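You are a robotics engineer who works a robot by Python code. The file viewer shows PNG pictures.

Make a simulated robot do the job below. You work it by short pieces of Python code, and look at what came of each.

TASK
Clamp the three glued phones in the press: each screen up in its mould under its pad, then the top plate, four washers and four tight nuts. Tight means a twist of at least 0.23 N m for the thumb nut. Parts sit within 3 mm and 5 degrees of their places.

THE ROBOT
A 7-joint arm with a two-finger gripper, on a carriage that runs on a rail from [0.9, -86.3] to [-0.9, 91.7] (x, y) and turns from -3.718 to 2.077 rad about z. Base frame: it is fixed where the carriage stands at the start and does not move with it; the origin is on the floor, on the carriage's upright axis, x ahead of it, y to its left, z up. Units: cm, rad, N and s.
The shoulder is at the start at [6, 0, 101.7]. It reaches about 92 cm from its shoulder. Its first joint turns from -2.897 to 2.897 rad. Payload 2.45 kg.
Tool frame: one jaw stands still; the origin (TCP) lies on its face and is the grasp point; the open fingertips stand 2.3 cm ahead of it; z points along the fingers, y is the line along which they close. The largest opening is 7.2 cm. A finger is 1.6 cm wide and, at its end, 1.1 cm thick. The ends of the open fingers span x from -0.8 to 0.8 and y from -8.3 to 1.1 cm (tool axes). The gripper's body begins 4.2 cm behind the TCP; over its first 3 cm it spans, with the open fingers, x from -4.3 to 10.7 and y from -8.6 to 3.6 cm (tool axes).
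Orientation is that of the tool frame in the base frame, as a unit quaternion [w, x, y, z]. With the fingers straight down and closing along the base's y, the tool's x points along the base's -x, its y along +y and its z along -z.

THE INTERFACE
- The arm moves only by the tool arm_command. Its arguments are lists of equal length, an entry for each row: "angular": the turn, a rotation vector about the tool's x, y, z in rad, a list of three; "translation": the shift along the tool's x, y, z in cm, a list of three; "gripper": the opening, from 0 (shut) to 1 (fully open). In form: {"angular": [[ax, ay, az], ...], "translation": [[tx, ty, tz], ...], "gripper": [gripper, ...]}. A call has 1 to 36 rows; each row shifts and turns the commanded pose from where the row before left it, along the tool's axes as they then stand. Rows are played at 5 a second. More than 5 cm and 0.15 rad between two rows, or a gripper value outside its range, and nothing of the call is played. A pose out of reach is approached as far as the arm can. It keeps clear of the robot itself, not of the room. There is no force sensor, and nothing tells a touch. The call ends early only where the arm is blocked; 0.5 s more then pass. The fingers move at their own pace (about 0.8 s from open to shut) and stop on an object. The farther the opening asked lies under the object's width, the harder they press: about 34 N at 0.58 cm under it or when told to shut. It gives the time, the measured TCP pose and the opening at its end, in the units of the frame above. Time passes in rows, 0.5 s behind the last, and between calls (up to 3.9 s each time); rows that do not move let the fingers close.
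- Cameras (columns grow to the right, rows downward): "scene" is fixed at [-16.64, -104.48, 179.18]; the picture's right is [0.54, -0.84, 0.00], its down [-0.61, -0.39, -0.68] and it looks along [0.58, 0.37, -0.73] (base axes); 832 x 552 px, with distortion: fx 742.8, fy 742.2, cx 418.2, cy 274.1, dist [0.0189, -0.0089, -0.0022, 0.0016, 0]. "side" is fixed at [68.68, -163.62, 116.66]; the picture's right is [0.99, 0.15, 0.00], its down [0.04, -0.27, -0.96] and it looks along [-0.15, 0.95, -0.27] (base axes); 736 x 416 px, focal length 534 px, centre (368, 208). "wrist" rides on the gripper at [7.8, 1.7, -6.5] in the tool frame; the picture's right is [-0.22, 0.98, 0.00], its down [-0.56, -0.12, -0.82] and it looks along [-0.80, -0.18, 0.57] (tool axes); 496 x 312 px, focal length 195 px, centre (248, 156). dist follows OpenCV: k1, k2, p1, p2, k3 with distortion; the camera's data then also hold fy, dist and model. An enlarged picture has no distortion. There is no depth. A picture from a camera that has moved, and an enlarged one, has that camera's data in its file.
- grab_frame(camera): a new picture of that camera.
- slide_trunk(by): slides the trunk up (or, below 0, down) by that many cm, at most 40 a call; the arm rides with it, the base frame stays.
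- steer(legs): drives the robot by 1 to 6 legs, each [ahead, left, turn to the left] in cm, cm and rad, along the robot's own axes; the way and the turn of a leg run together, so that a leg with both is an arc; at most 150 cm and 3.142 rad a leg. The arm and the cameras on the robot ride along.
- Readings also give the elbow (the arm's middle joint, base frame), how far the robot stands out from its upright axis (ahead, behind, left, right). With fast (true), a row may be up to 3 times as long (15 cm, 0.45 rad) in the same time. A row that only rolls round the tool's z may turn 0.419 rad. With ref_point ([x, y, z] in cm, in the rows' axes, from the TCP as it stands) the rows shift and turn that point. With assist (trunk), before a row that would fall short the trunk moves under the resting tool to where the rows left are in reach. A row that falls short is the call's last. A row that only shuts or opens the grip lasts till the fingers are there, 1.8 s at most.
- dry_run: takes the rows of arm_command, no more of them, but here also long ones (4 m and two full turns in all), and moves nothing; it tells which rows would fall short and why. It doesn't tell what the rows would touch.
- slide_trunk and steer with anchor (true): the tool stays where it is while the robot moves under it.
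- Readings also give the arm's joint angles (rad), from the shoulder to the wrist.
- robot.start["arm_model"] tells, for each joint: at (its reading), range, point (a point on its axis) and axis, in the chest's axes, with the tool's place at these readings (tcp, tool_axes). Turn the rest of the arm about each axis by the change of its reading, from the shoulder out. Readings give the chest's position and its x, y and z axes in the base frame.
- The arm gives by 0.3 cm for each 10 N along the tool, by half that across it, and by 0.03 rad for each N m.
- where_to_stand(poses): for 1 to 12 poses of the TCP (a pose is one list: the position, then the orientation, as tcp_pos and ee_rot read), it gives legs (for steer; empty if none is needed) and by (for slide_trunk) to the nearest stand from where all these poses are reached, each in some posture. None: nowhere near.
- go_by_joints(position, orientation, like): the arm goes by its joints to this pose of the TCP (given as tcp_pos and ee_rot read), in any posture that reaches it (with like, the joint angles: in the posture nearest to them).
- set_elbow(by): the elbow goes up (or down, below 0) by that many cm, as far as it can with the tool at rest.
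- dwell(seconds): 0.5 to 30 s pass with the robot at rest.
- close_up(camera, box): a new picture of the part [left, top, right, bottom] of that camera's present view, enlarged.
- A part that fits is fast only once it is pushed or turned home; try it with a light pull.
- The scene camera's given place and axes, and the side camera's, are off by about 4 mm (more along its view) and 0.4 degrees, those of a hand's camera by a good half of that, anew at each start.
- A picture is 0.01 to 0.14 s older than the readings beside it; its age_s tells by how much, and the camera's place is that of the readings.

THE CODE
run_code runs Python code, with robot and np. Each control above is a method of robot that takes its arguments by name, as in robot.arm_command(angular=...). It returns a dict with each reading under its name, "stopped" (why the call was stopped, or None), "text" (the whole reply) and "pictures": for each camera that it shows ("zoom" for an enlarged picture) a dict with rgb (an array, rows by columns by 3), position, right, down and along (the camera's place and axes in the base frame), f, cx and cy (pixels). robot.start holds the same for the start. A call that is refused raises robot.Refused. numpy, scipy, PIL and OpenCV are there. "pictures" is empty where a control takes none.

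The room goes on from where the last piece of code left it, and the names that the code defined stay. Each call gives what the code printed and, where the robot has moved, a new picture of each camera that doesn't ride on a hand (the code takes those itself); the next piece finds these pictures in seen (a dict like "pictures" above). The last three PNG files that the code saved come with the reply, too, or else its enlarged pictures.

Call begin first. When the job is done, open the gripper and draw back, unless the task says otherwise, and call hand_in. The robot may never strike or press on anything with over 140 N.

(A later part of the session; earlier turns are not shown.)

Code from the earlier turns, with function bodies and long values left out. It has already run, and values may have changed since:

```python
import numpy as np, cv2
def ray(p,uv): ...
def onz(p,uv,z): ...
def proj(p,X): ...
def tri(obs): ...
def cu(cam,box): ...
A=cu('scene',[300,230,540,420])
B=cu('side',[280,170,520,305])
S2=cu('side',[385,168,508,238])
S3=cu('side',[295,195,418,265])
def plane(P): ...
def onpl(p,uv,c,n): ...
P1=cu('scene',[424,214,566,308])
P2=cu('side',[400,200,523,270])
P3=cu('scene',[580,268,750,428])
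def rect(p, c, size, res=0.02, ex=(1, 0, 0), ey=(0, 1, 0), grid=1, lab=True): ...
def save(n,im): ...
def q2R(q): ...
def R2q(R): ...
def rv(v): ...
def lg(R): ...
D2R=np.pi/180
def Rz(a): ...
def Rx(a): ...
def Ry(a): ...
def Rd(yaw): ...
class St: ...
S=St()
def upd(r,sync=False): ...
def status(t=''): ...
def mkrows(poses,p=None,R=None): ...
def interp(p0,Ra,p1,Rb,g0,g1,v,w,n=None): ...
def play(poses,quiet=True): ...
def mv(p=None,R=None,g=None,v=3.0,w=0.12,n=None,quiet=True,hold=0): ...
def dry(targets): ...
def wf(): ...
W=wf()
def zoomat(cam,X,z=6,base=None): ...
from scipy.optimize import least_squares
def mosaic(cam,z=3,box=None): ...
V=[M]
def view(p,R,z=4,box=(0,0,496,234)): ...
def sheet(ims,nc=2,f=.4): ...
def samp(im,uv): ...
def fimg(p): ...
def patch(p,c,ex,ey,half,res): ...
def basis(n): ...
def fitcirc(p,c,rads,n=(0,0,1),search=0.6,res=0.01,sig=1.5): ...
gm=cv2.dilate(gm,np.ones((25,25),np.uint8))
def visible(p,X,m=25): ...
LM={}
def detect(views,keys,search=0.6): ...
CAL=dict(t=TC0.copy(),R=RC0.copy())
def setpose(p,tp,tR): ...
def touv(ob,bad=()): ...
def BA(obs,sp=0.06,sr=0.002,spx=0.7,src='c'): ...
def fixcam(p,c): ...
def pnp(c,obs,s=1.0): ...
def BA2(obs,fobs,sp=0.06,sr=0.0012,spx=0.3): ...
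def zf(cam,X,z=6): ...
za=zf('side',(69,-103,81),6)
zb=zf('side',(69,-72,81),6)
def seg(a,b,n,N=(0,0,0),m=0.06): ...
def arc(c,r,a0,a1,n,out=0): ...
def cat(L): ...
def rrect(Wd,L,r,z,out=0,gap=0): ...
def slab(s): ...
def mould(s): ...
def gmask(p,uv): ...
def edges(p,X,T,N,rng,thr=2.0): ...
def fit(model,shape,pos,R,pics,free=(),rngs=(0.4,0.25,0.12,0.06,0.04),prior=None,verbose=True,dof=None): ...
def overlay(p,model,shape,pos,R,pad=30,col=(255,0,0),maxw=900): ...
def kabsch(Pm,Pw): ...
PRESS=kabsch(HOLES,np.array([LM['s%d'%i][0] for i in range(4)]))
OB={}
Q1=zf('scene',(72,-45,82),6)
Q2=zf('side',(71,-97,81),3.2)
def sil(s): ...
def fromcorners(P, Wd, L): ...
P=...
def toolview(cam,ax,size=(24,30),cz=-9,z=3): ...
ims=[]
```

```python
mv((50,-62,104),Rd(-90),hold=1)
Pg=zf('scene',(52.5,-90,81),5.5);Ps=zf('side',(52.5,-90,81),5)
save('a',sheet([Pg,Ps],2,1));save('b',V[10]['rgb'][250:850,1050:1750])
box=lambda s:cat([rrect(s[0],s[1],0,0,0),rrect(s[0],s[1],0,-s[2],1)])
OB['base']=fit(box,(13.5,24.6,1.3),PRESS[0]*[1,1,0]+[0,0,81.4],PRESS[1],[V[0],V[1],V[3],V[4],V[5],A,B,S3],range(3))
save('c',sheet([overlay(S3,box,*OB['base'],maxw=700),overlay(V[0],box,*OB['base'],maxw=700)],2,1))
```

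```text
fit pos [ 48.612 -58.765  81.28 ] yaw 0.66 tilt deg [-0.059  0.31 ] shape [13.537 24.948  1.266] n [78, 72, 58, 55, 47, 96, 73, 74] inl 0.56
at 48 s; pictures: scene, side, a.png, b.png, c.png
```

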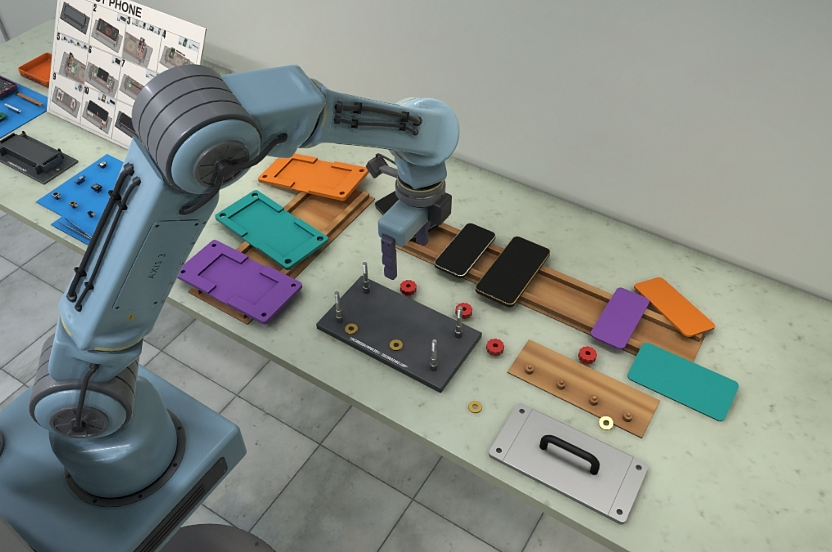

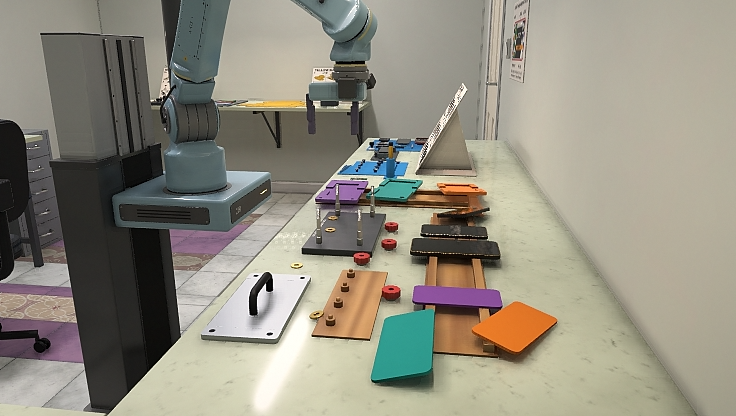

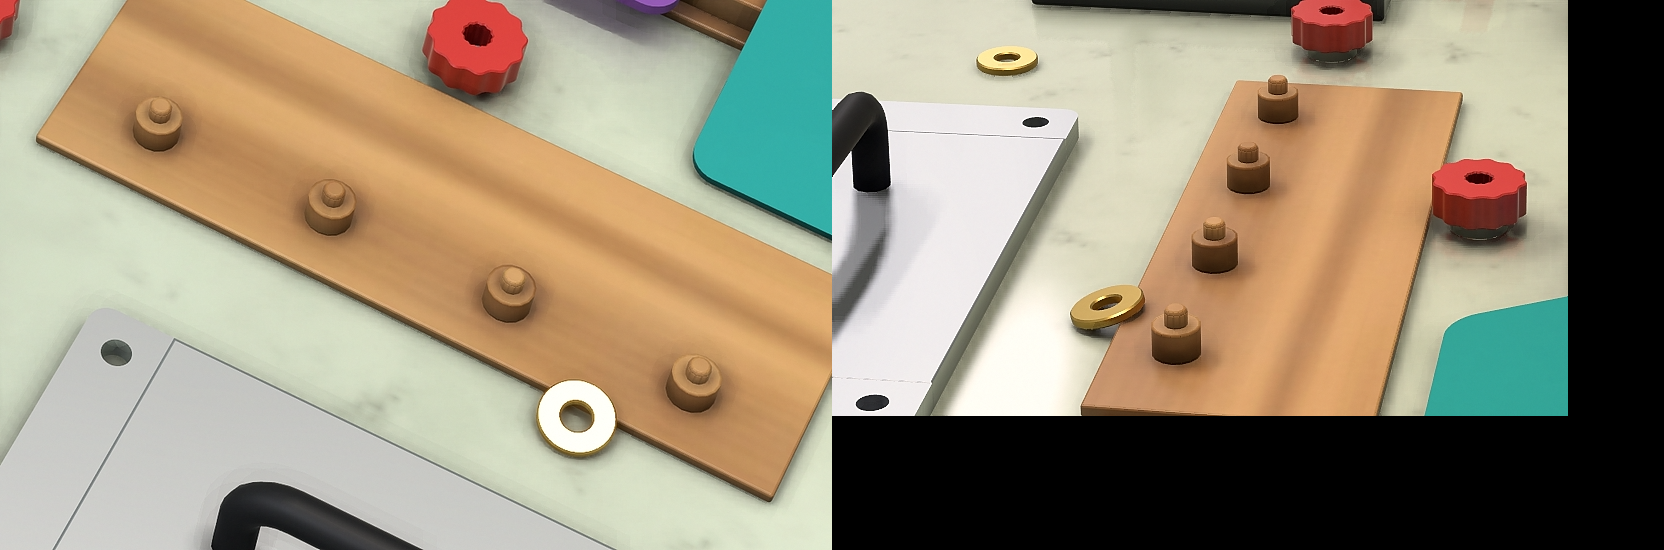

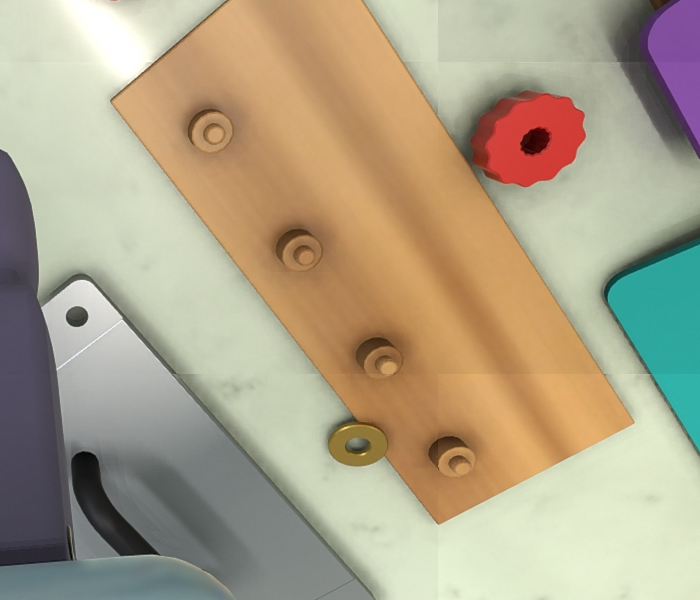

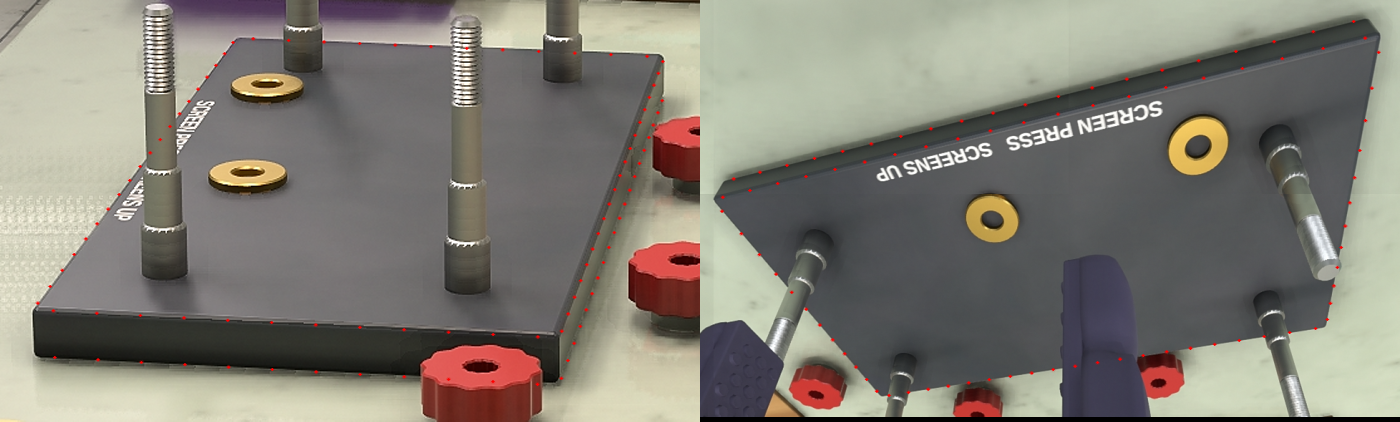

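```python
def vrect(p,X,size,res=0.01,grid=0.5):
    d=np.array(X)-p['position'];ex=np.array([d[1],-d[0],0]);ex/=np.linalg.norm(ex)
    q=dict(p);q['position']=p['position']-np.array([X[0],X[1],0]);return rect(q,(0,0,X[2]),size,res,ex=ex,ey=(0,0,1),grid=grid)
save('a',np.hstack([vrect(S3,LM['s3'][0]*[1,1,0]+[0,0,84.5],(3,9.5)),vrect(S3,LM['s2'][0]*[1,1,0]+[0,0,84.5],(3,9.5)),vrect(S3,LM['w2'][0]*[1,1,0]+[0,0,84.5],(3,9.5)),vrect(Ps,LM['n4'][0]*[1,1,0]+[0,0,83.5],(4,9.5))]))
PEG=[tri([(Pg,a),(Ps,np.array(b)-[832,0]),(V[10],np.array(c)+[1050,250])]) for a,b,c in [((161,106),(1278,78),(214,134)),((334,189),(1248,147),(304,256)),((513,276),(1214,222),(387,367)),((699,367),(1176,309),(460,466))]]
for x in PEG: print(*x)
print('w4',*tri([(Pg,(577,416)),(Ps,(1106-832,303)),(V[10],(358+1050,445+250))]))
print('board corner',*tri([(Pg,(37,140)),(Ps,(1237-832,81)),(V[10],(111+1050,100+250))]))
print('plate hole',*tri([(Pg,(116.5,353)),(Ps,(1036-832,122)),(V[10],(77+1050,317+250))]))
```

```text
[ 53.328 -81.194  81.73 ] [0.036, 0.021, 0.029]
[ 53.395 -86.779  81.68 ] [0.037, 0.007, 0.033]
[ 53.45  -92.385  81.709] [0.008, 0.005, 0.008]
[ 53.51  -97.968  81.67 ] [0.039, 0.03, 0.031]
w4 [ 50.942 -95.644  80.503] [0.013, 0.03, 0.028]
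board corner [ 51.325 -78.286  80.265] [0.083, 0.055, 0.055]
plate hole [ 45.588 -83.87   80.786] [0.011, 0.017, 0.011]
at 48 s; pictures: a.png
```

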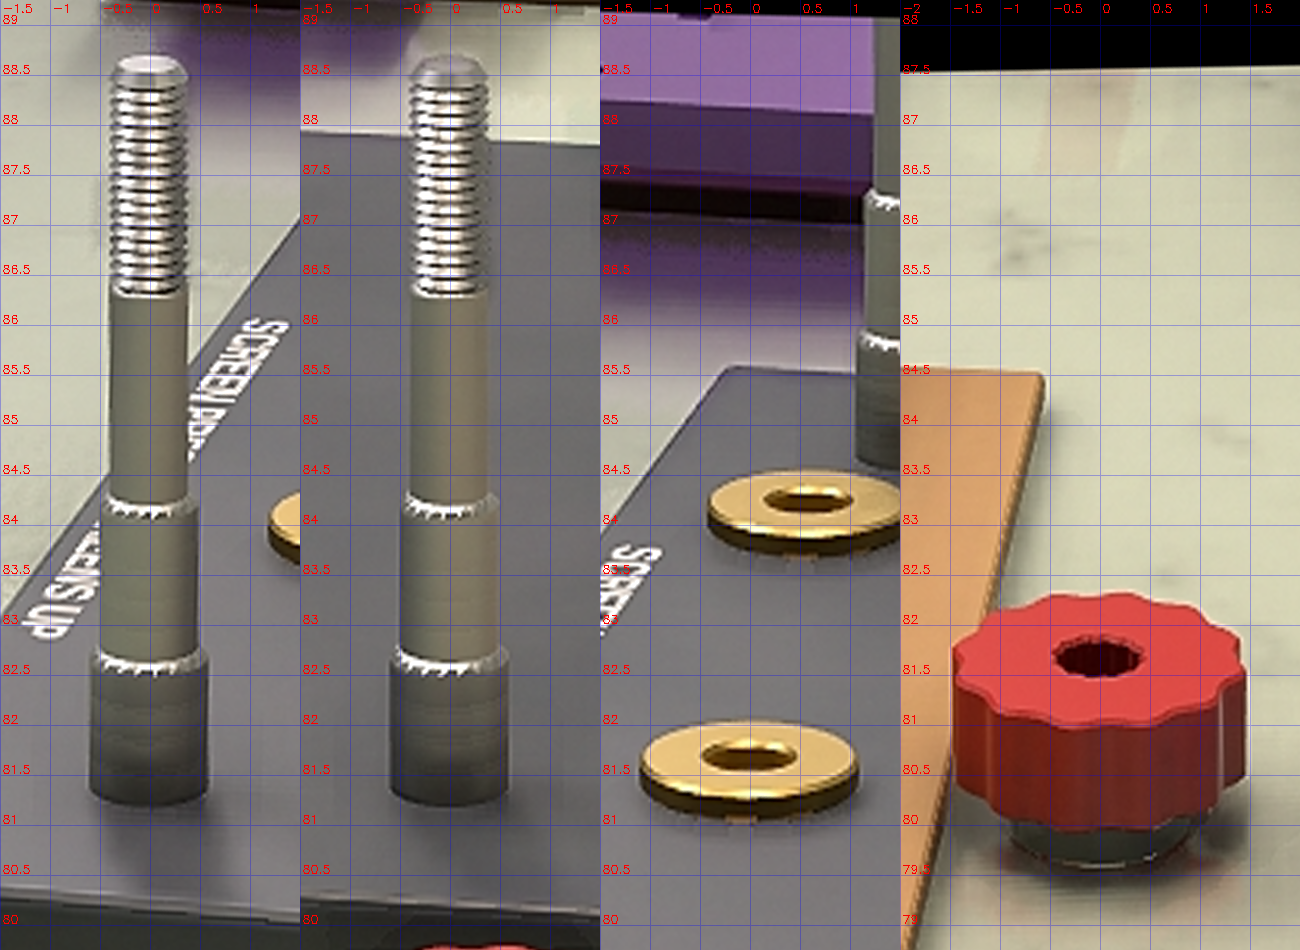

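```python
TAB=79.99;BASEZ=81.38
PEG=[np.array(x[0]) for x in PEG]
S.off=np.zeros(3);S.offR=rv(np.array([.1,.12,.25])*D2R)
def go(p=None,R=None,gap=None,v=3.0,w=0.12,hold=0,n=None):
    if p is not None: S.tp=np.array(p,float)
    if R is not None: S.tR=R.copy()
    return mv(S.tp+S.off,S.offR@S.tR,None if gap is None else gap/7.22,v,w,n,True,hold)
def st(t=''):
    print(t,'p',S.p,'e',S.p-S.tp,'er',lg(S.R@S.tR.T)/D2R,'gap',S.gap,'q',np.round(S.q,2),'t',S.r['clock'])
def trim(k=0.8,n=1,mask=(1,1,1)):
    for i in range(n):
        S.off+=k*(S.tp-S.p)*np.array(mask);S.offR=rv(k*lg(S.tR@S.R.T))@S.offR;go(hold=2)
def rel(d,**kw): return go(S.tp+np.array(d,float),**kw)
def grip(gap,n=1):
    g=gap/7.22;play([(S.cp,S.cR,g)]*n);return S.gap
def wz(X,z=4,tool=False):
    base=setpose(dict(f=195.325,cx=248.,cy=156.,rgb=W['rgb']),S.p,S.R)
    p=zoomat('wrist',S.p+S.R@np.array(X,float) if tool else X,z,base);p['cam']='wrist';p['mp']=S.p.copy();p['mR']=S.R.copy();p['gm']=gmask_now();return setpose(p,S.p,S.R)
def wm(z=4,box=(0,0,496,234)):
    p=mosaic('wrist',z,box);p['gm']=gmask_now();return setpose(p,S.p,S.R)
def gmask_now():
    m=np.zeros(gm.shape,np.uint8);c=setpose(dict(f=781.3,cx=992.,cy=624.),np.zeros(3),np.eye(3))
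    for y0,y1 in((-.1,1.35),(-S.gap-1.35,-S.gap+.1)):
        P=np.array([(x,y,z) for x in(-.95,.95) for y in(y0,y1) for z in(2.35,-4.2)]);cv2.fillConvexPoly(m,cv2.convexHull(proj(c,P).astype(np.int32)),1)
    cv2.fillPoly(m,[np.array([(1260,800),(1330,936),(150,936),(250,870)])],1)
    return cv2.dilate(m,np.ones((9,9),np.uint8))
def mark(p,Xs,f=2,col=(255,0,0)):
    im=cv2.resize(np.ascontiguousarray(p['rgb']),None,fx=f,fy=f,interpolation=cv2.INTER_CUBIC)
    for u in np.atleast_2d(proj(p,np.array(Xs))): cv2.drawMarker(im,(int(u[0]*f),int(u[1]*f)),col,cv2.MARKER_CROSS,9,1)
    return im
def tipmarks(): return [S.p+S.R@np.array([x,y,2.3]) for x in(-.8,.8) for y in(0,1.1,-S.gap,-S.gap-1.1)]
R=Rd(-90);w=LM['w2'][0];pg=np.array([w[0],w[1],BASEZ+2.3])+R[:,1]*1.25
go(pg+[0,0,10],R,gap=3.2);go(pg+[0,0,1.0],v=2,hold=2);st();trim();st()
Z=wz((0,-1.2,2.8),3.5,True);print(fitcirc(Z,w,[.44,1.08],search=.4)[0]-w)
Zs=zf('side',w+[0,0,2],6)
save('a',sheet([mark(Z,tipmarks()),mark(Zs,tipmarks(),1.5)],1,1))
```

```text
p [ 46.4  -60.78  84.65] e [-0.055 -0.227 -0.03 ] er [ 0.243 -0.081 -0.   ] gap 3.21 q [ 0.74  0.7   0.34  2.05 -0.64  0.55  1.41] t 50.6
 p [ 46.69 -60.5   84.67] e [ 0.235  0.053 -0.01 ] er [ 0.162 -0.162 -0.   ] gap 3.21 q [ 0.73  0.7   0.34  2.04 -0.63  0.55  1.41] t 51.3
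[0.297 0.229 0.   ]
at 51 s; pictures: scene, side, a.png
```

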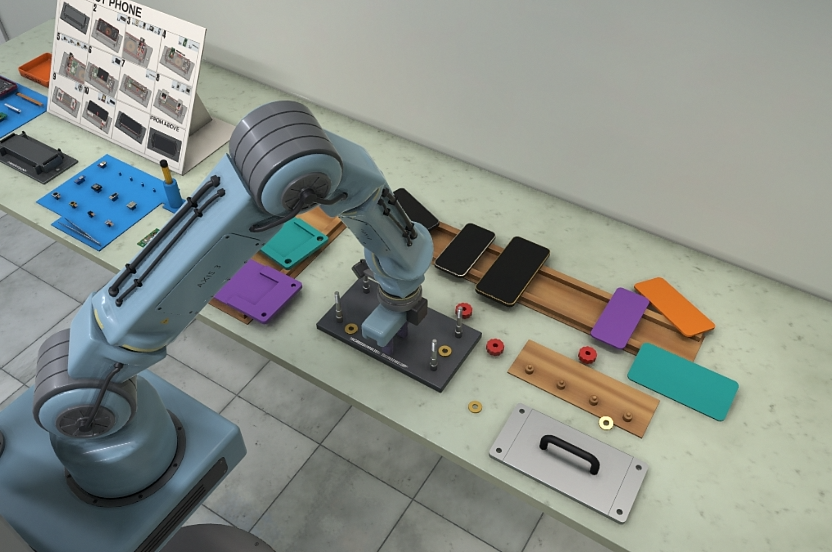

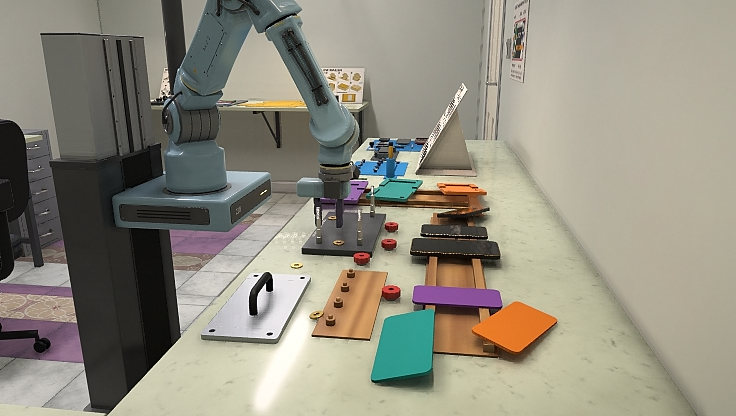

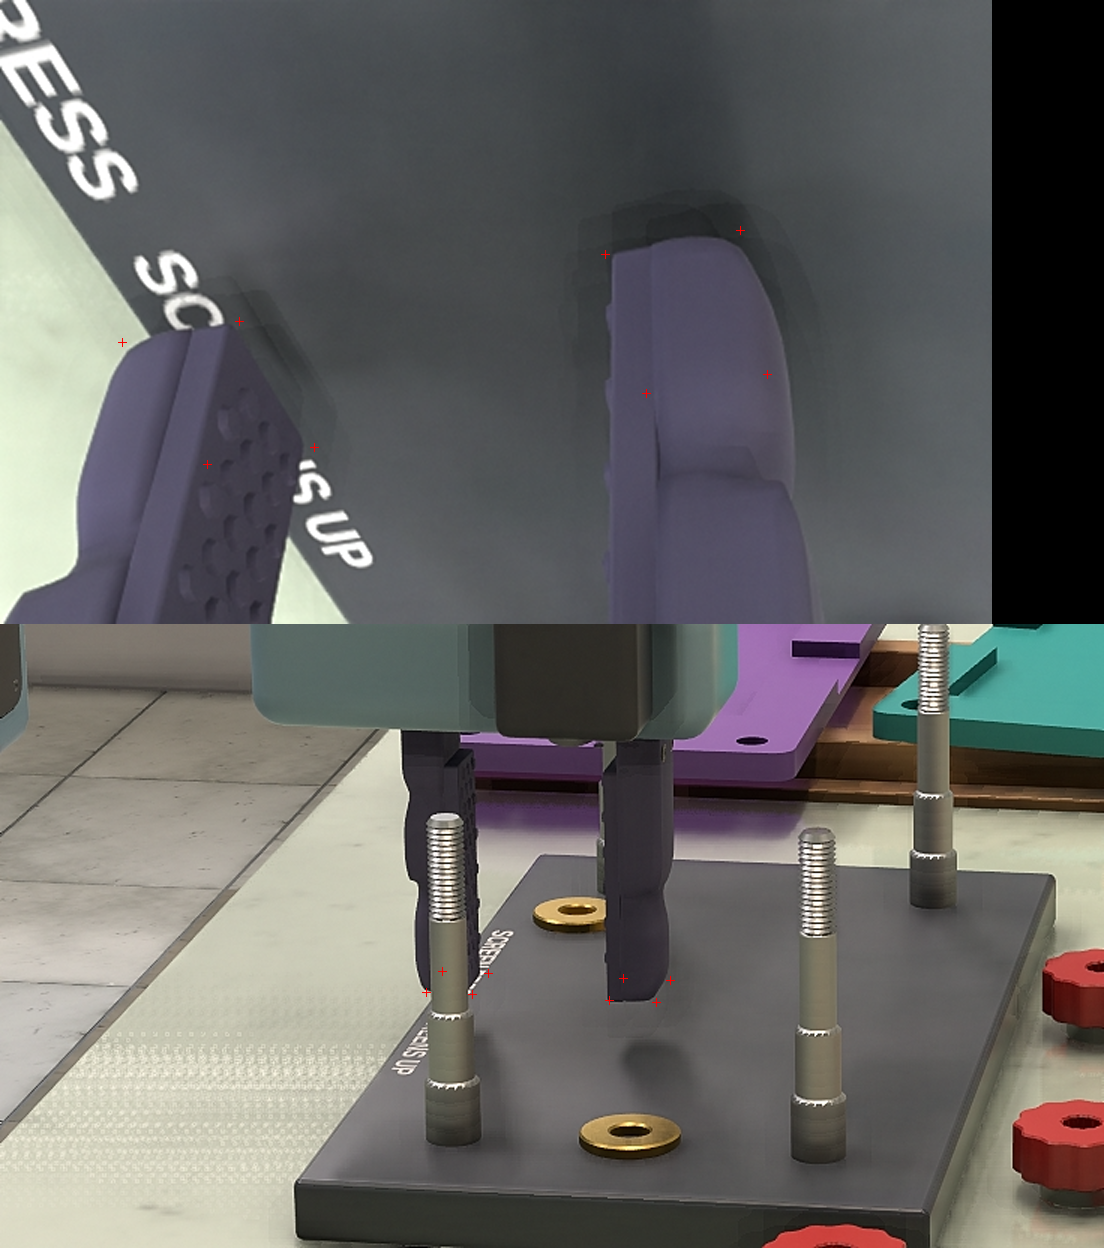

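```python
go(S.tp+[0,0,10],v=2,hold=2);st()
def both():
    return [robot.grab_frame(camera=c)['pictures'][c] for c in('scene','side')]
def diffim(a,b):
    a=cv2.GaussianBlur(a['rgb'].astype(np.float32),(0,0),1);b=cv2.GaussianBlur(b['rgb'].astype(np.float32),(0,0),1);b*=np.median(a/(b+1),axis=(0,1));return np.clip(np.abs(a-b)*3,0,255)
sc,sd=both()
save('a',np.hstack([diffim(sc,robot.start['pictures']['scene']),np.pad(diffim(sd,robot.start['pictures']['side']),((0,136),(0,0),(0,0)))]))
w=onz(Zs,(630/1.5,(1130-624)/1.5),81.62);print(w)
w,sc_,vis=fitcirc(Zs,w,[.44,1.08],search=.4);print(w)
Z=wm(3,(0,0,496,208));save('b',mark(Z,[w],1))
```

```text
p [ 46.61 -60.45  94.64] e [ 0.155  0.103 -0.04 ] er [ 0.162 -0.162 -0.   ] gap 3.21 q [ 0.83  0.52  0.47  2.   -0.56  0.82  1.22] t 52.8
[ 48.51  -67.847  81.62 ]
[ 48.549 -68.041  81.62 ]
at 53 s; pictures: scene, side, a.png, b.png
```

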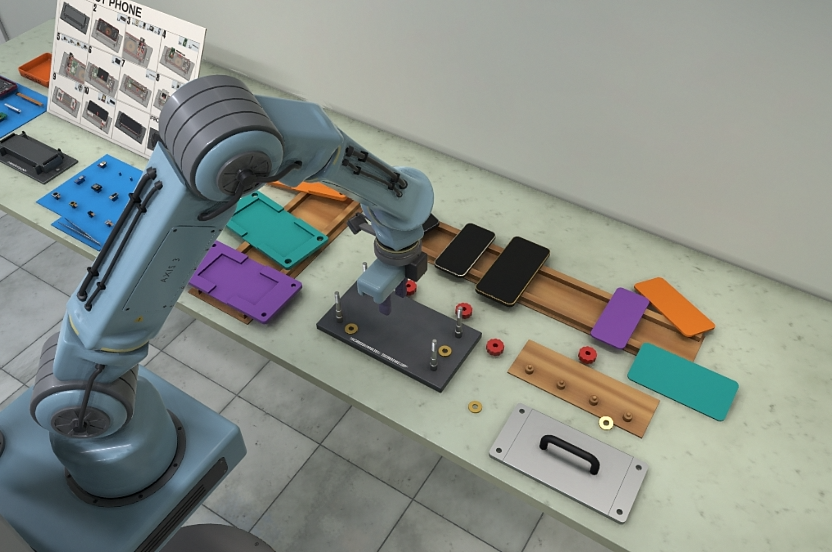

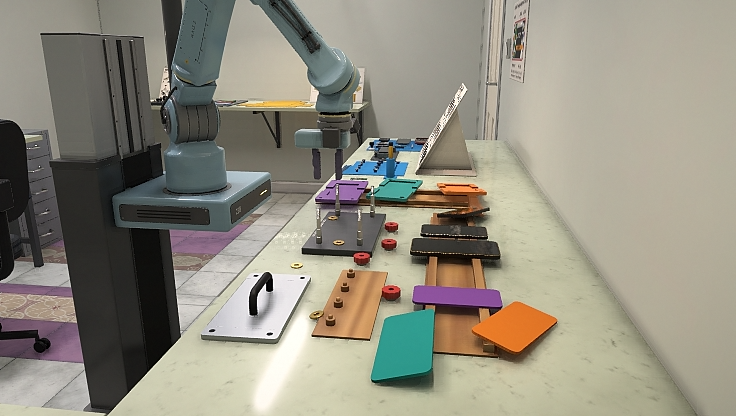

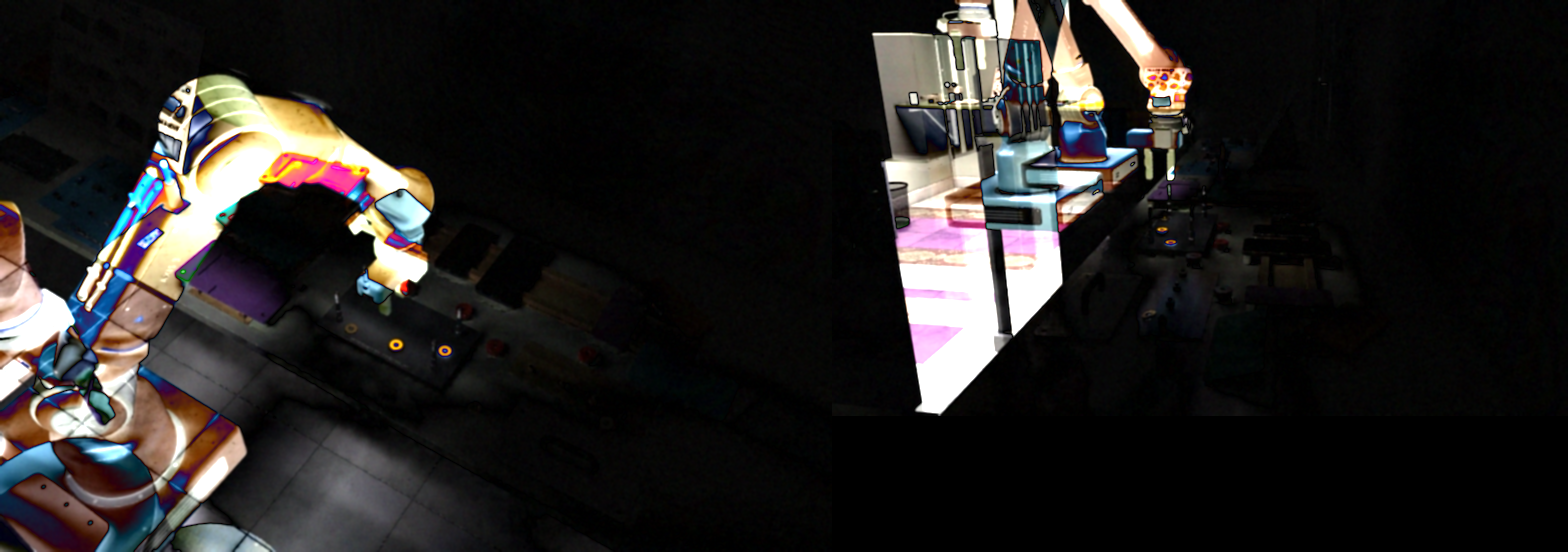

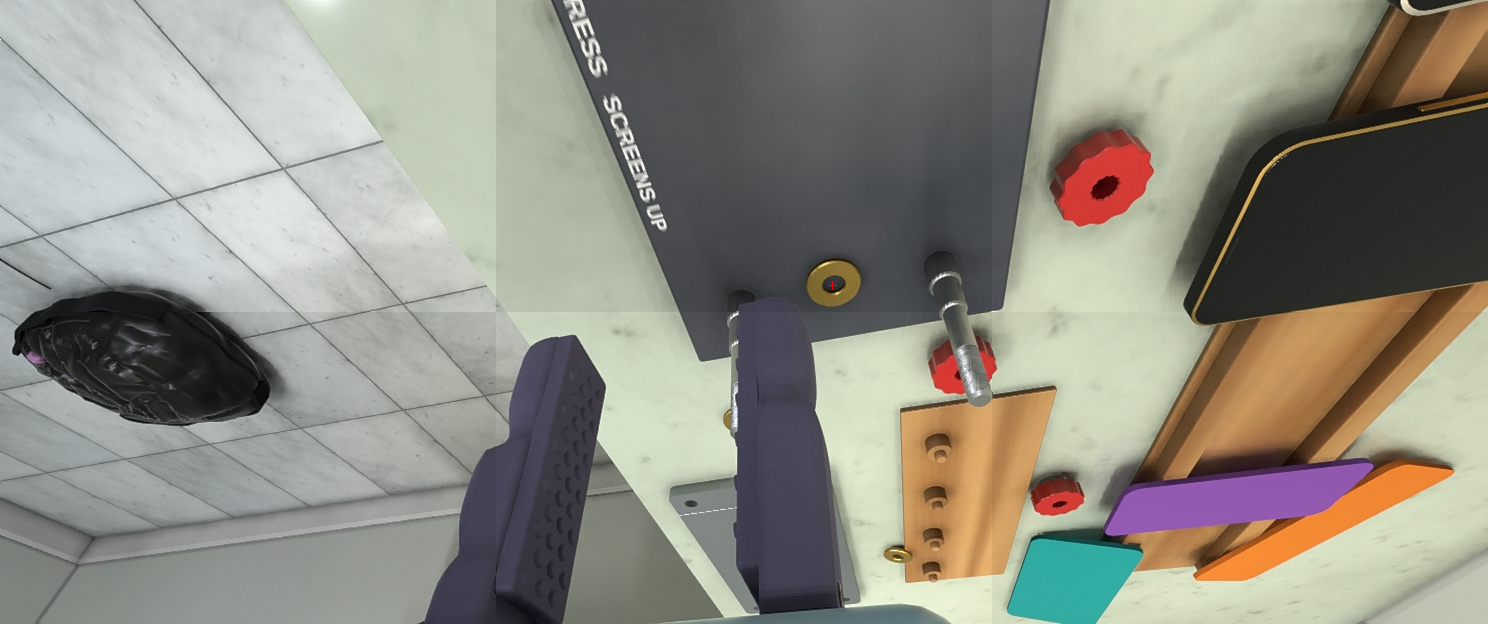

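```python
LM['w2'][0]=np.array([48.55,-68.04,81.62])
def locate(keys,z=5,pics=None,verbose=False,search=0.3):
    ob=[]
    for k in keys:
        p=pics if pics is not None else wz(LM[k][0],z)
        X,sc,vis=fitcirc(p,LM[k][0],LM[k][1],LM[k][2],search);ob.append((p,LM[k][0],proj(p,X)))
    def res(x):
        tp=S.p+x[:3];tR=rv(x[3:])@S.R;e=[]
        for p,X,uv in ob:
            c=(tR.T@(X-tp)-CAL['t'])@CAL['R'];e+=list((c[:2]/c[2]*p['f']+[p['cx'],p['cy']]-uv)*c[2]/p['f']/0.012)
        e=np.array(e);return np.r_[np.sign(e)*np.sqrt(4*np.log1p(e*e/4)),x[:3]/0.08,x[3:]/0.0012]
    r=least_squares(res,np.zeros(6),x_scale='jac')
    if verbose: print('res',np.round(r.fun[:-6],1))
    S.vp=S.p+r.x[:3];S.vR=rv(r.x[3:])@S.R
    return S.vp,S.vR
Zc=zf('scene',LM['w2'][0],6);LM['w2'][0]=fitcirc(Zc,LM['w2'][0],[.44,1.08],search=.3)[0];print(LM['w2'][0])
for d in [(0,0,0),(.05,0,0),(.05,0,0),(.05,0,0),(-.05,0,0),(-.05,0,0),(0,.1,0),(0,-.1,0),(0,0,.1),(0,0,-.1)]:
    rel(d,hold=2);vp,vR=locate(['w2','n2','s2','n4'])
    print(d,'cmd',S.cp,'vis-cmd',vp-S.cp,'read-vis',S.p-vp,lg(vR@S.cR.T)/D2R)
rel((0,0,9),v=2,hold=3);st()
rel((0,0,-9),v=2);st('down')
for i in range(3): go();st()
```

```text
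[ 48.532 -68.017  81.62 ]
(0, 0, 0) cmd [ 46.498 -60.372  94.704] vis-cmd [ 0.064 -0.071 -0.02 ] read-vis [ 0.058 -0.007 -0.064] [ 0.265 -0.284 -0.228]
(0.05, 0, 0) cmd [ 46.548 -60.372  94.704] vis-cmd [ 0.09  -0.007 -0.006] read-vis [-0.119  0.069  0.032] [ 0.278 -0.289 -0.226]
(0.05, 0, 0) cmd [ 46.598 -60.372  94.704] vis-cmd [ 0.105 -0.102  0.092] read-vis [0.136 0.014 0.004] [ 0.273 -0.272 -0.238]
(0.05, 0, 0) cmd [ 46.648 -60.372  94.704] vis-cmd [ 0.087 -0.07   0.044] read-vis [0.134 0.011 0.002] [ 0.26  -0.273 -0.234]
(-0.05, 0, 0) cmd [ 46.598 -60.372  94.704] vis-cmd [ 0.144 -0.066  0.036] read-vis [0.128 0.008 0.01 ] [ 0.269 -0.27  -0.227]
(-0.05, 0, 0) cmd [ 46.548 -60.372  94.704] vis-cmd [ 0.045 -0.031  0.033] read-vis [ 0.027  0.033 -0.017] [ 0.265 -0.28  -0.223]
(0, 0.1, 0) cmd [ 46.548 -60.272  94.704] vis-cmd [ 0.129 -0.076  0.05 ] read-vis [0.072 0.068 0.026] [ 0.271 -0.27  -0.232]
(0, -0.1, 0) cmd [ 46.548 -60.372  94.704] vis-cmd [ 0.122 -0.044  0.061] read-vis [-0.03  -0.025  0.025] [ 0.305 -0.239 -0.221]
(0, 0, 0.1) cmd [ 46.548 -60.372  94.804] vis-cmd [ 0.117 -0.049  0.055] read-vis [ 0.105 -0.02   0.091] [ 0.28  -0.265 -0.237]
(0, 0, -0.1) cmd [ 46.548 -60.372  94.704] vis-cmd [ 0.025 -0.107  0.037] read-vis [-0.104 -0.052 -0.011] [ 0.275 -0.292 -0.225]
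 p [ 46.61 -60.3  103.61] e [ 0.105  0.253 -0.07 ] er [ 0.243 -0.081 -0.   ] gap 3.21 q [ 0.88  0.38  0.53  1.89 -0.53  1.09  1.03] t 61.6
down p [ 46.55 -60.39  94.66] e [ 0.045  0.163 -0.02 ] er [ 0.162 -0.162 -0.   ] gap 3.21 q [ 0.82  0.52  0.47  2.   -0.56  0.82  1.22] t 63.1
 p [ 46.56 -60.4   94.67] e [ 0.055  0.153 -0.01 ] er [ 0.162 -0.162 -0.   ] gap 3.21 q [ 0.82  0.52  0.47  2.   -0.56  0.82  1.22] t 63.3
 p [ 46.56 -60.4   94.69] e [0.055 0.153 0.01 ] er [ 0.162 -0.162 -0.   ] gap 3.21 q [ 0.82  0.52  0.47  2.   -0.56  0.82  1.22] t 63.6
 p [ 46.56 -60.4   94.69] e [0.055 0.153 0.01 ] er [ 0.162 -0.162 -0.   ] gap 3.21 q [ 0.82  0.52  0.47  2.   -0.56  0.82  1.22] t 63.9
at 64 s; pictures: scene, side, 264_zoom.png, 265_zoom.png, 266_zoom.png
```

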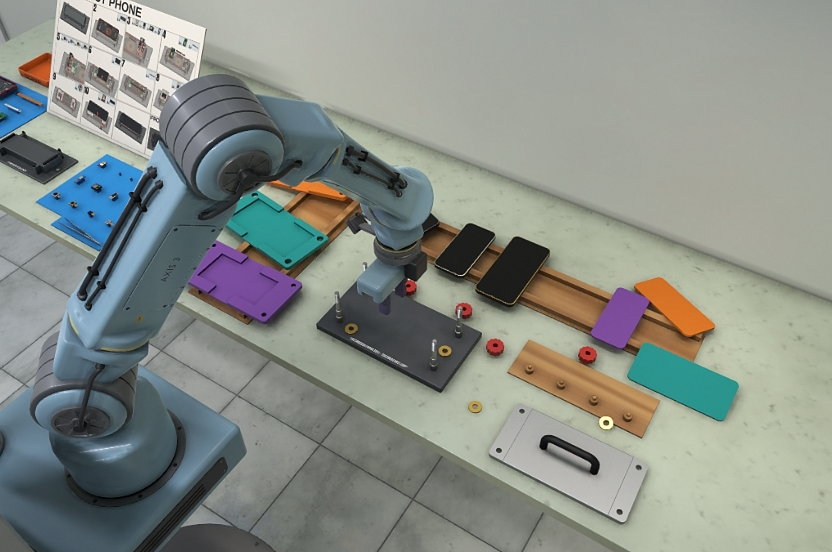

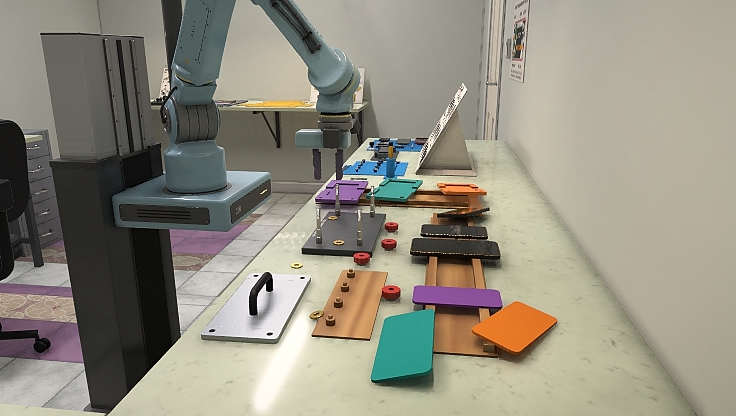

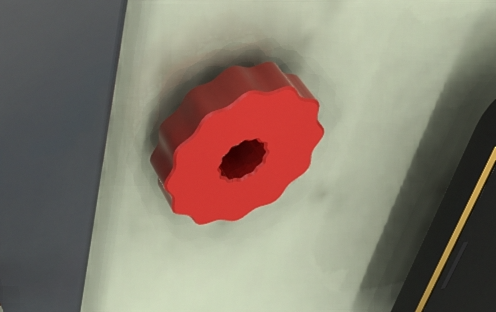

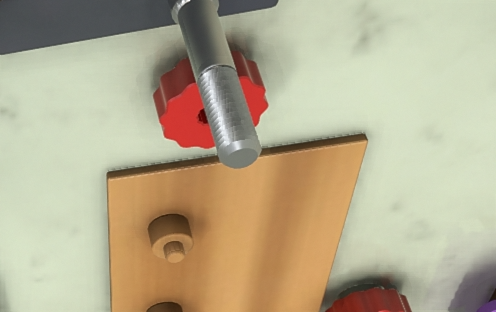

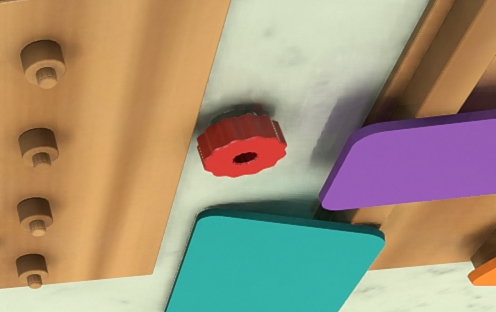

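```python
def gparts(gap):
    return {'fix':((-.85,0,-4.2),(.85,1.25,2.3)),'mov':((-.85,-gap-1.25,-5.5),(.85,-gap,2.3)),'body':((-2,-8.2,-7.5),(2,3.05,-4.2)),'box':((-4.35,-1.8,-8.4),(-2,1.8,-4.65)),
            'cam':((6.5,0,-9),(10.7,3.65,-5.6)),'brk':((3,0,-10.3),(8,3,-7.3))}
def slabpts(o,step=0.5):
    s,p,R=o;a=np.linspace(-s[0]/2,s[0]/2,int(s[0]/step)+2);b=np.linspace(-s[1]/2,s[1]/2,int(s[1]/step)+2)
    P=np.array([(x,y,0) for x in a for y in b]);return P@R.T+p
def cylpts(c,r,z0,z1):
    return np.array([(c[0]+rr*np.cos(t),c[1]+rr*np.sin(t),z) for z in np.linspace(z0,z1,int((z1-z0)/.4)+2) for t in np.arange(12)*np.pi/6 for rr in ((r,) if z<z1 else (r,r/2))])
RACK=(np.array([70.8,-72.5,81.58]),Rz(0.64))
def world(skip=()):
    O={}
    for i in range(4): O['s%d'%i]=cylpts(LM['s%d'%i][0],.42,BASEZ,88.6)
    for i in range(1,5): O['n%d'%i]=cylpts(LM['n%d'%i][0],1.48,LM['n%d'%i][0][2]-1.05,LM['n%d'%i][0][2])
    for i in range(4): O['peg%d'%i]=cylpts(PEG[i],.65,80.3,81.7)
    for k in OB: O[k]=slabpts(OB[k])
    for k in EXTRA: O[k]=EXTRA[k]
    return {k:v for k,v in O.items() if k not in skip}
EXTRA={'rails':np.vstack([slabpts(((1.4,60),RACK[0]+[s*3.75,0,0],RACK[1])) for s in(1,-1)])}
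def clr(p,R,gap,skip=(),lim=1.0,O=None):
    O=O or world(skip);out={}
    for k,P in O.items():
        Q=(P-p)@R
        if np.linalg.norm(Q,axis=1).min()>30: continue
        ds={}
        for n,(lo,hi) in gparts(gap).items():
            d=np.maximum(np.array(lo)-Q,Q-np.array(hi));ds[n]=(np.linalg.norm(np.maximum(d,0),axis=1)+np.minimum(d.max(1),0)).min()
        rr=np.hypot(Q[:,0],Q[:,1])
        for n,r,z0,z1 in(('flange',3.7,-11.5,-8.2),('wrist',4.2,-16,-11.5)):
            d=np.stack([rr-r,np.maximum(z0-Q[:,2],Q[:,2]-z1)],1);ds[n]=(np.linalg.norm(np.maximum(d,0),axis=1)+np.minimum(d.max(1),0)).min()
        ds['joint']=(np.linalg.norm(Q-[0,0,-18.5],axis=1)-6.5).min()
        for n,d in ds.items():
            if d<lim: out[k+':'+n]=round(float(d),2)
    for n,(lo,hi) in gparts(gap).items():
        d=min((p+R@np.array(c))[2] for c in __import__('itertools').product(*zip(lo,hi)))-TAB
        if d<lim: out['table:'+n]=round(float(d),2)
    d=(p+R@[0,0,-18.5])[2]-6.5-TAB
    if d<lim: out['table:joint']=round(float(d),2)
    return out
w=LM['w2'][0]
for yaw in range(-170,170,20):
    R=Rd(yaw);print(yaw,clr(np.array([w[0],w[1],BASEZ+2.3])+R[:,1]*1.25,R,3.0,skip=['base']))
```

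```text
-170 {'s3:box': -0.27}
-150 {'s3:box': 0.77}
-130 {'s2:body': 0.17, 's3:body': 0.21}
-110 {'s2:body': -0.72, 's3:mov': 0.43, 's3:body': -0.72}
-90 {'s2:body': -0.56, 's3:mov': 0.42, 's3:body': -0.72}
-70 {'s2:body': -0.7, 's2:box': 0.53, 's3:mov': 0.31, 's3:body': -0.72}
-50 {'s2:body': 0.35, 's2:box': -0.27, 's3:body': -0.1}
-30 {'s2:box': -0.27, 's3:body': 0.8}
-10 {'s2:box': -0.27}
10 {'s2:box': -0.13}
30 {}
50 {'s2:body': 0.17, 's3:body': 0.21}
70 {'s2:mov': 0.64, 's2:body': -0.72, 's3:fix': 0.82, 's3:body': -0.72}
90 {'s2:mov': 0.74, 's2:body': -0.72, 's3:fix': 0.92, 's3:body': -0.72}
110 {'s2:mov': 0.7, 's2:body': -0.72, 's3:fix': 0.79, 's3:body': -0.72, 's3:box': 0.68}
130 {'s2:body': 0.35, 's3:body': -0.1, 's3:box': -0.27}
150 {'s3:body': 0.8, 's3:box': -0.27}
at 64 s; pictures: none, as the robot has not moved
```

```python
LM['w2'][1]=LM['w1'][1]=LM['w3'][1]=[.44,1.08]
def seew(k,z=5,search=.5):
    Z=wz(LM[k][0],z);X,sc,vis=fitcirc(Z,LM[k][0],LM[k][1],LM[k][2],search);return S.R.T@(X-S.p),sc,Z
R=Rd(30);w=LM['w2'][0];pg=np.array([w[0],w[1],BASEZ+2.3])+R[:,1]*1.25
go(pg+[0,0,11],R,gap=3.0);go(pg+[0,0,3],v=1.5);go(pg+[0,0,0.6],v=.6,hold=2);st()
t,sc,Z=seew('w2');print(t,sc)
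Zs=zf('side',w+[0,0,1.5],6)
save('a',sheet([mark(Z,tipmarks(),1.5),mark(Zs,tipmarks(),1.2)],2,1))
```

```text
p [ 47.92 -66.79  84.24] e [ 0.013  0.145 -0.04 ] er [-0.392  0.132 -0.204] gap 2.96 q [ 1.07  0.89  0.74  1.89 -1.13  0.86 -0.55] t 71.1
[ 0.164 -1.411  2.628] 2.5109221935272217
at 71 s; pictures: scene, side, a.png
```

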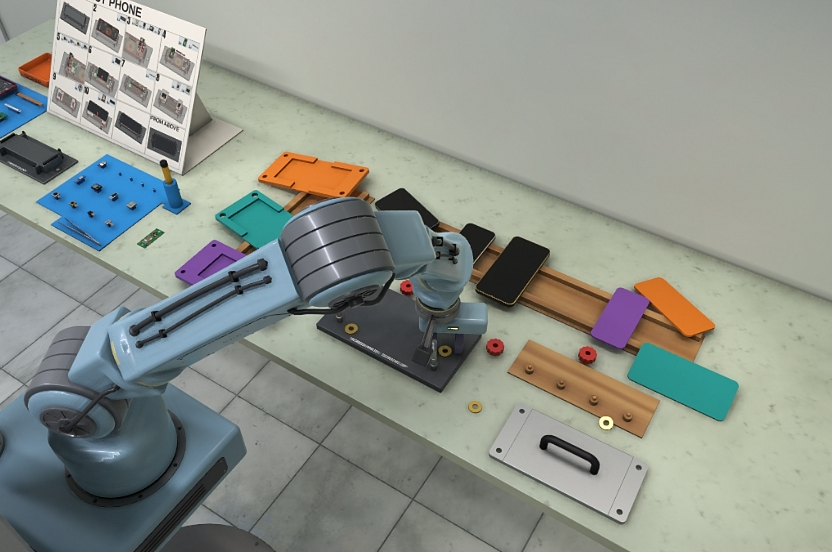

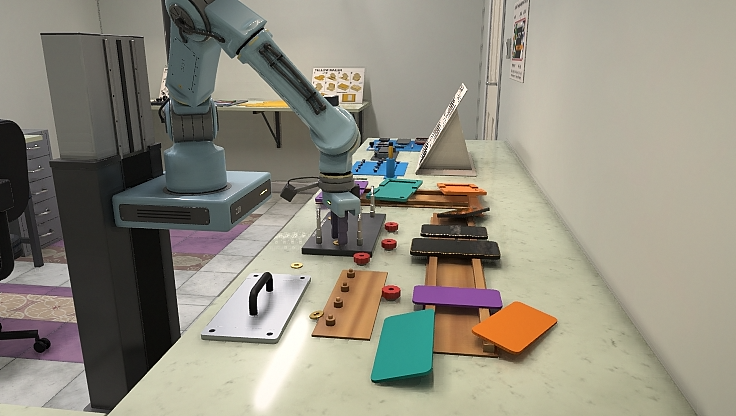

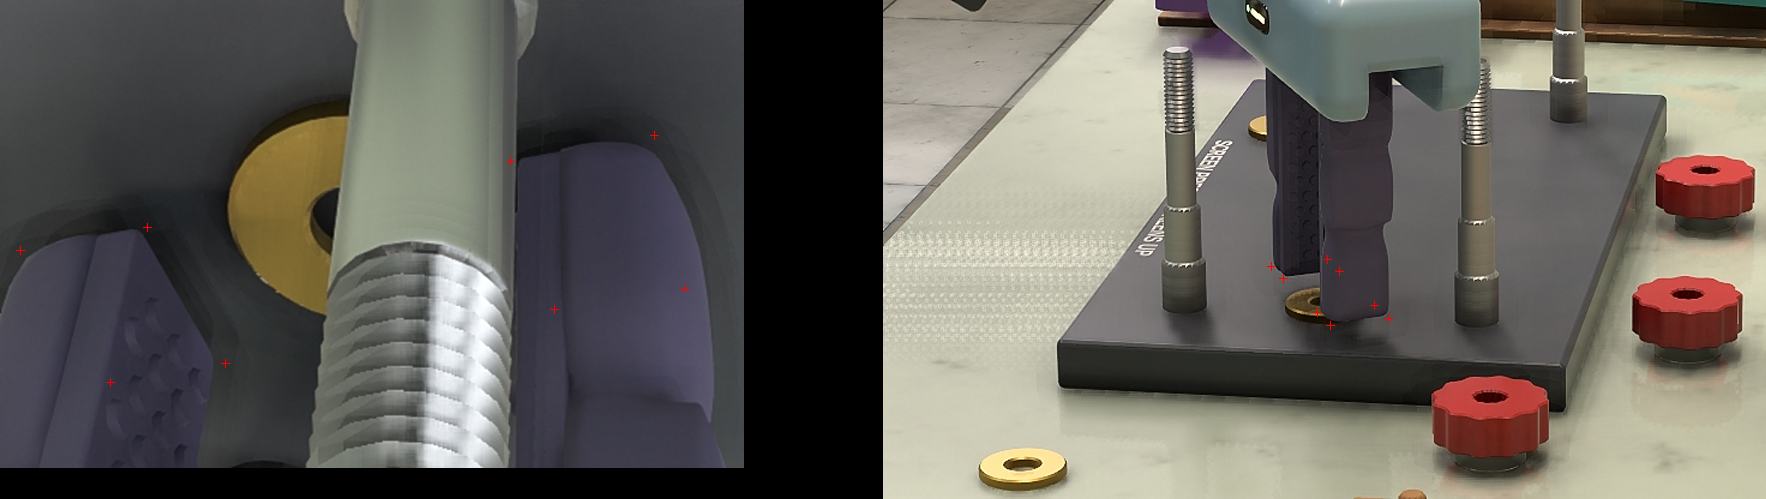

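```python
def toolpic(p):
    q=dict(p);q.pop('_f',None);return setpose(q,np.zeros(3),np.eye(3))
def seetool(c,rads,z=5,search=.5):
    Z=wz(c,z,True);X,sc,vis=fitcirc(toolpic(Z),np.array(c,float),rads,(0,0,1),search);return X,sc,Z
rel(S.tR@np.array([.12,-.15,0.3]),hold=2)
for i in range(6):
    X,sc,Z=seetool((0.1,-1.25,2.06),[.44,1.08]);print(round(S.tp[2],2),S.p[2],X,sc)
    if i<5: rel((0,0,-.09),hold=2)
save('a',mark(Z,tipmarks(),1.5))
```

```text
83.98 84.04 [ 0.302 -1.189  2.06 ] 2.676490545272827
83.89 83.85 [ 0.227 -1.133  2.06 ] 2.884385824203491
83.8 83.85 [ 0.229 -1.126  2.06 ] 2.8769028186798096
83.71 83.73 [ 0.149 -1.17   2.06 ] 2.738100290298462
83.62 83.68 [ 0.104 -1.187  2.06 ] 2.818814992904663
83.53 83.68 [ 0.103 -1.189  2.06 ] 2.8119962215423584
at 75 s; pictures: scene, side, a.png
```

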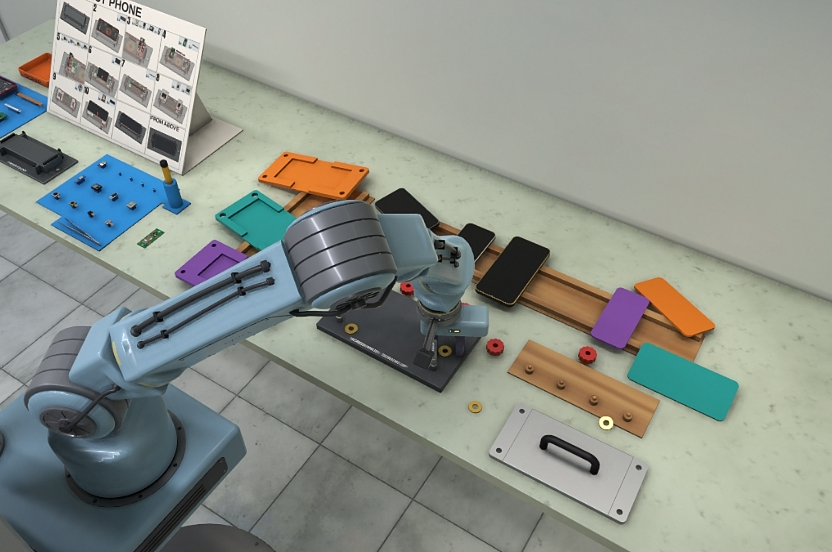

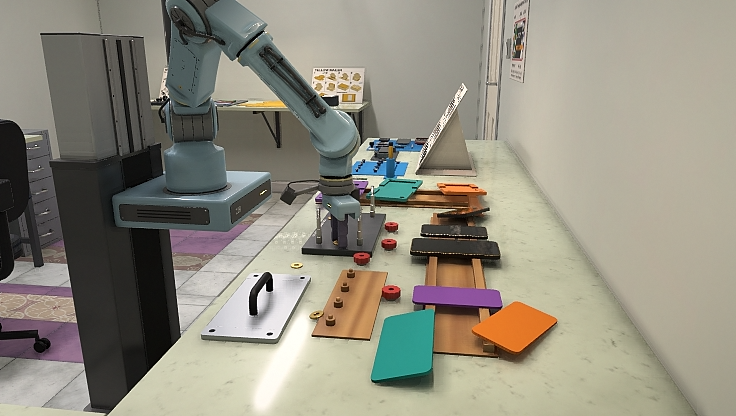

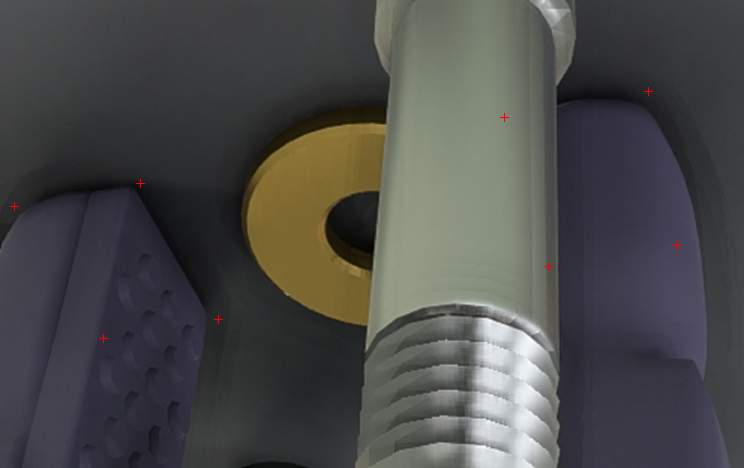

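```python
rel((0,0,.11),hold=1);print(grip(1.85,3))
rel((0,0,1.0),v=.4);rel((0,0,8),v=1.5,hold=2);st()
X,sc,Z=seetool((0.1,-1.1,2.06),[.44,1.08]);print(X,sc)
Zs=zf('side',S.p+S.R@[0,-1,2],6)
save('a',sheet([mark(Z,tipmarks(),1.5),Zs],2,1))
```

```text
2.08
 p [ 48.06 -67.03  92.72] e [0.182 0.095 0.08 ] er [-0.281  0.162 -0.204] gap 2.08 q [ 1.15  0.76  0.85  1.85 -1.02  1.03 -0.73] t 79.4
[ 0.072 -1.052  2.06 ] 3.2248926162719727
at 79 s; pictures: scene, side, a.png
```

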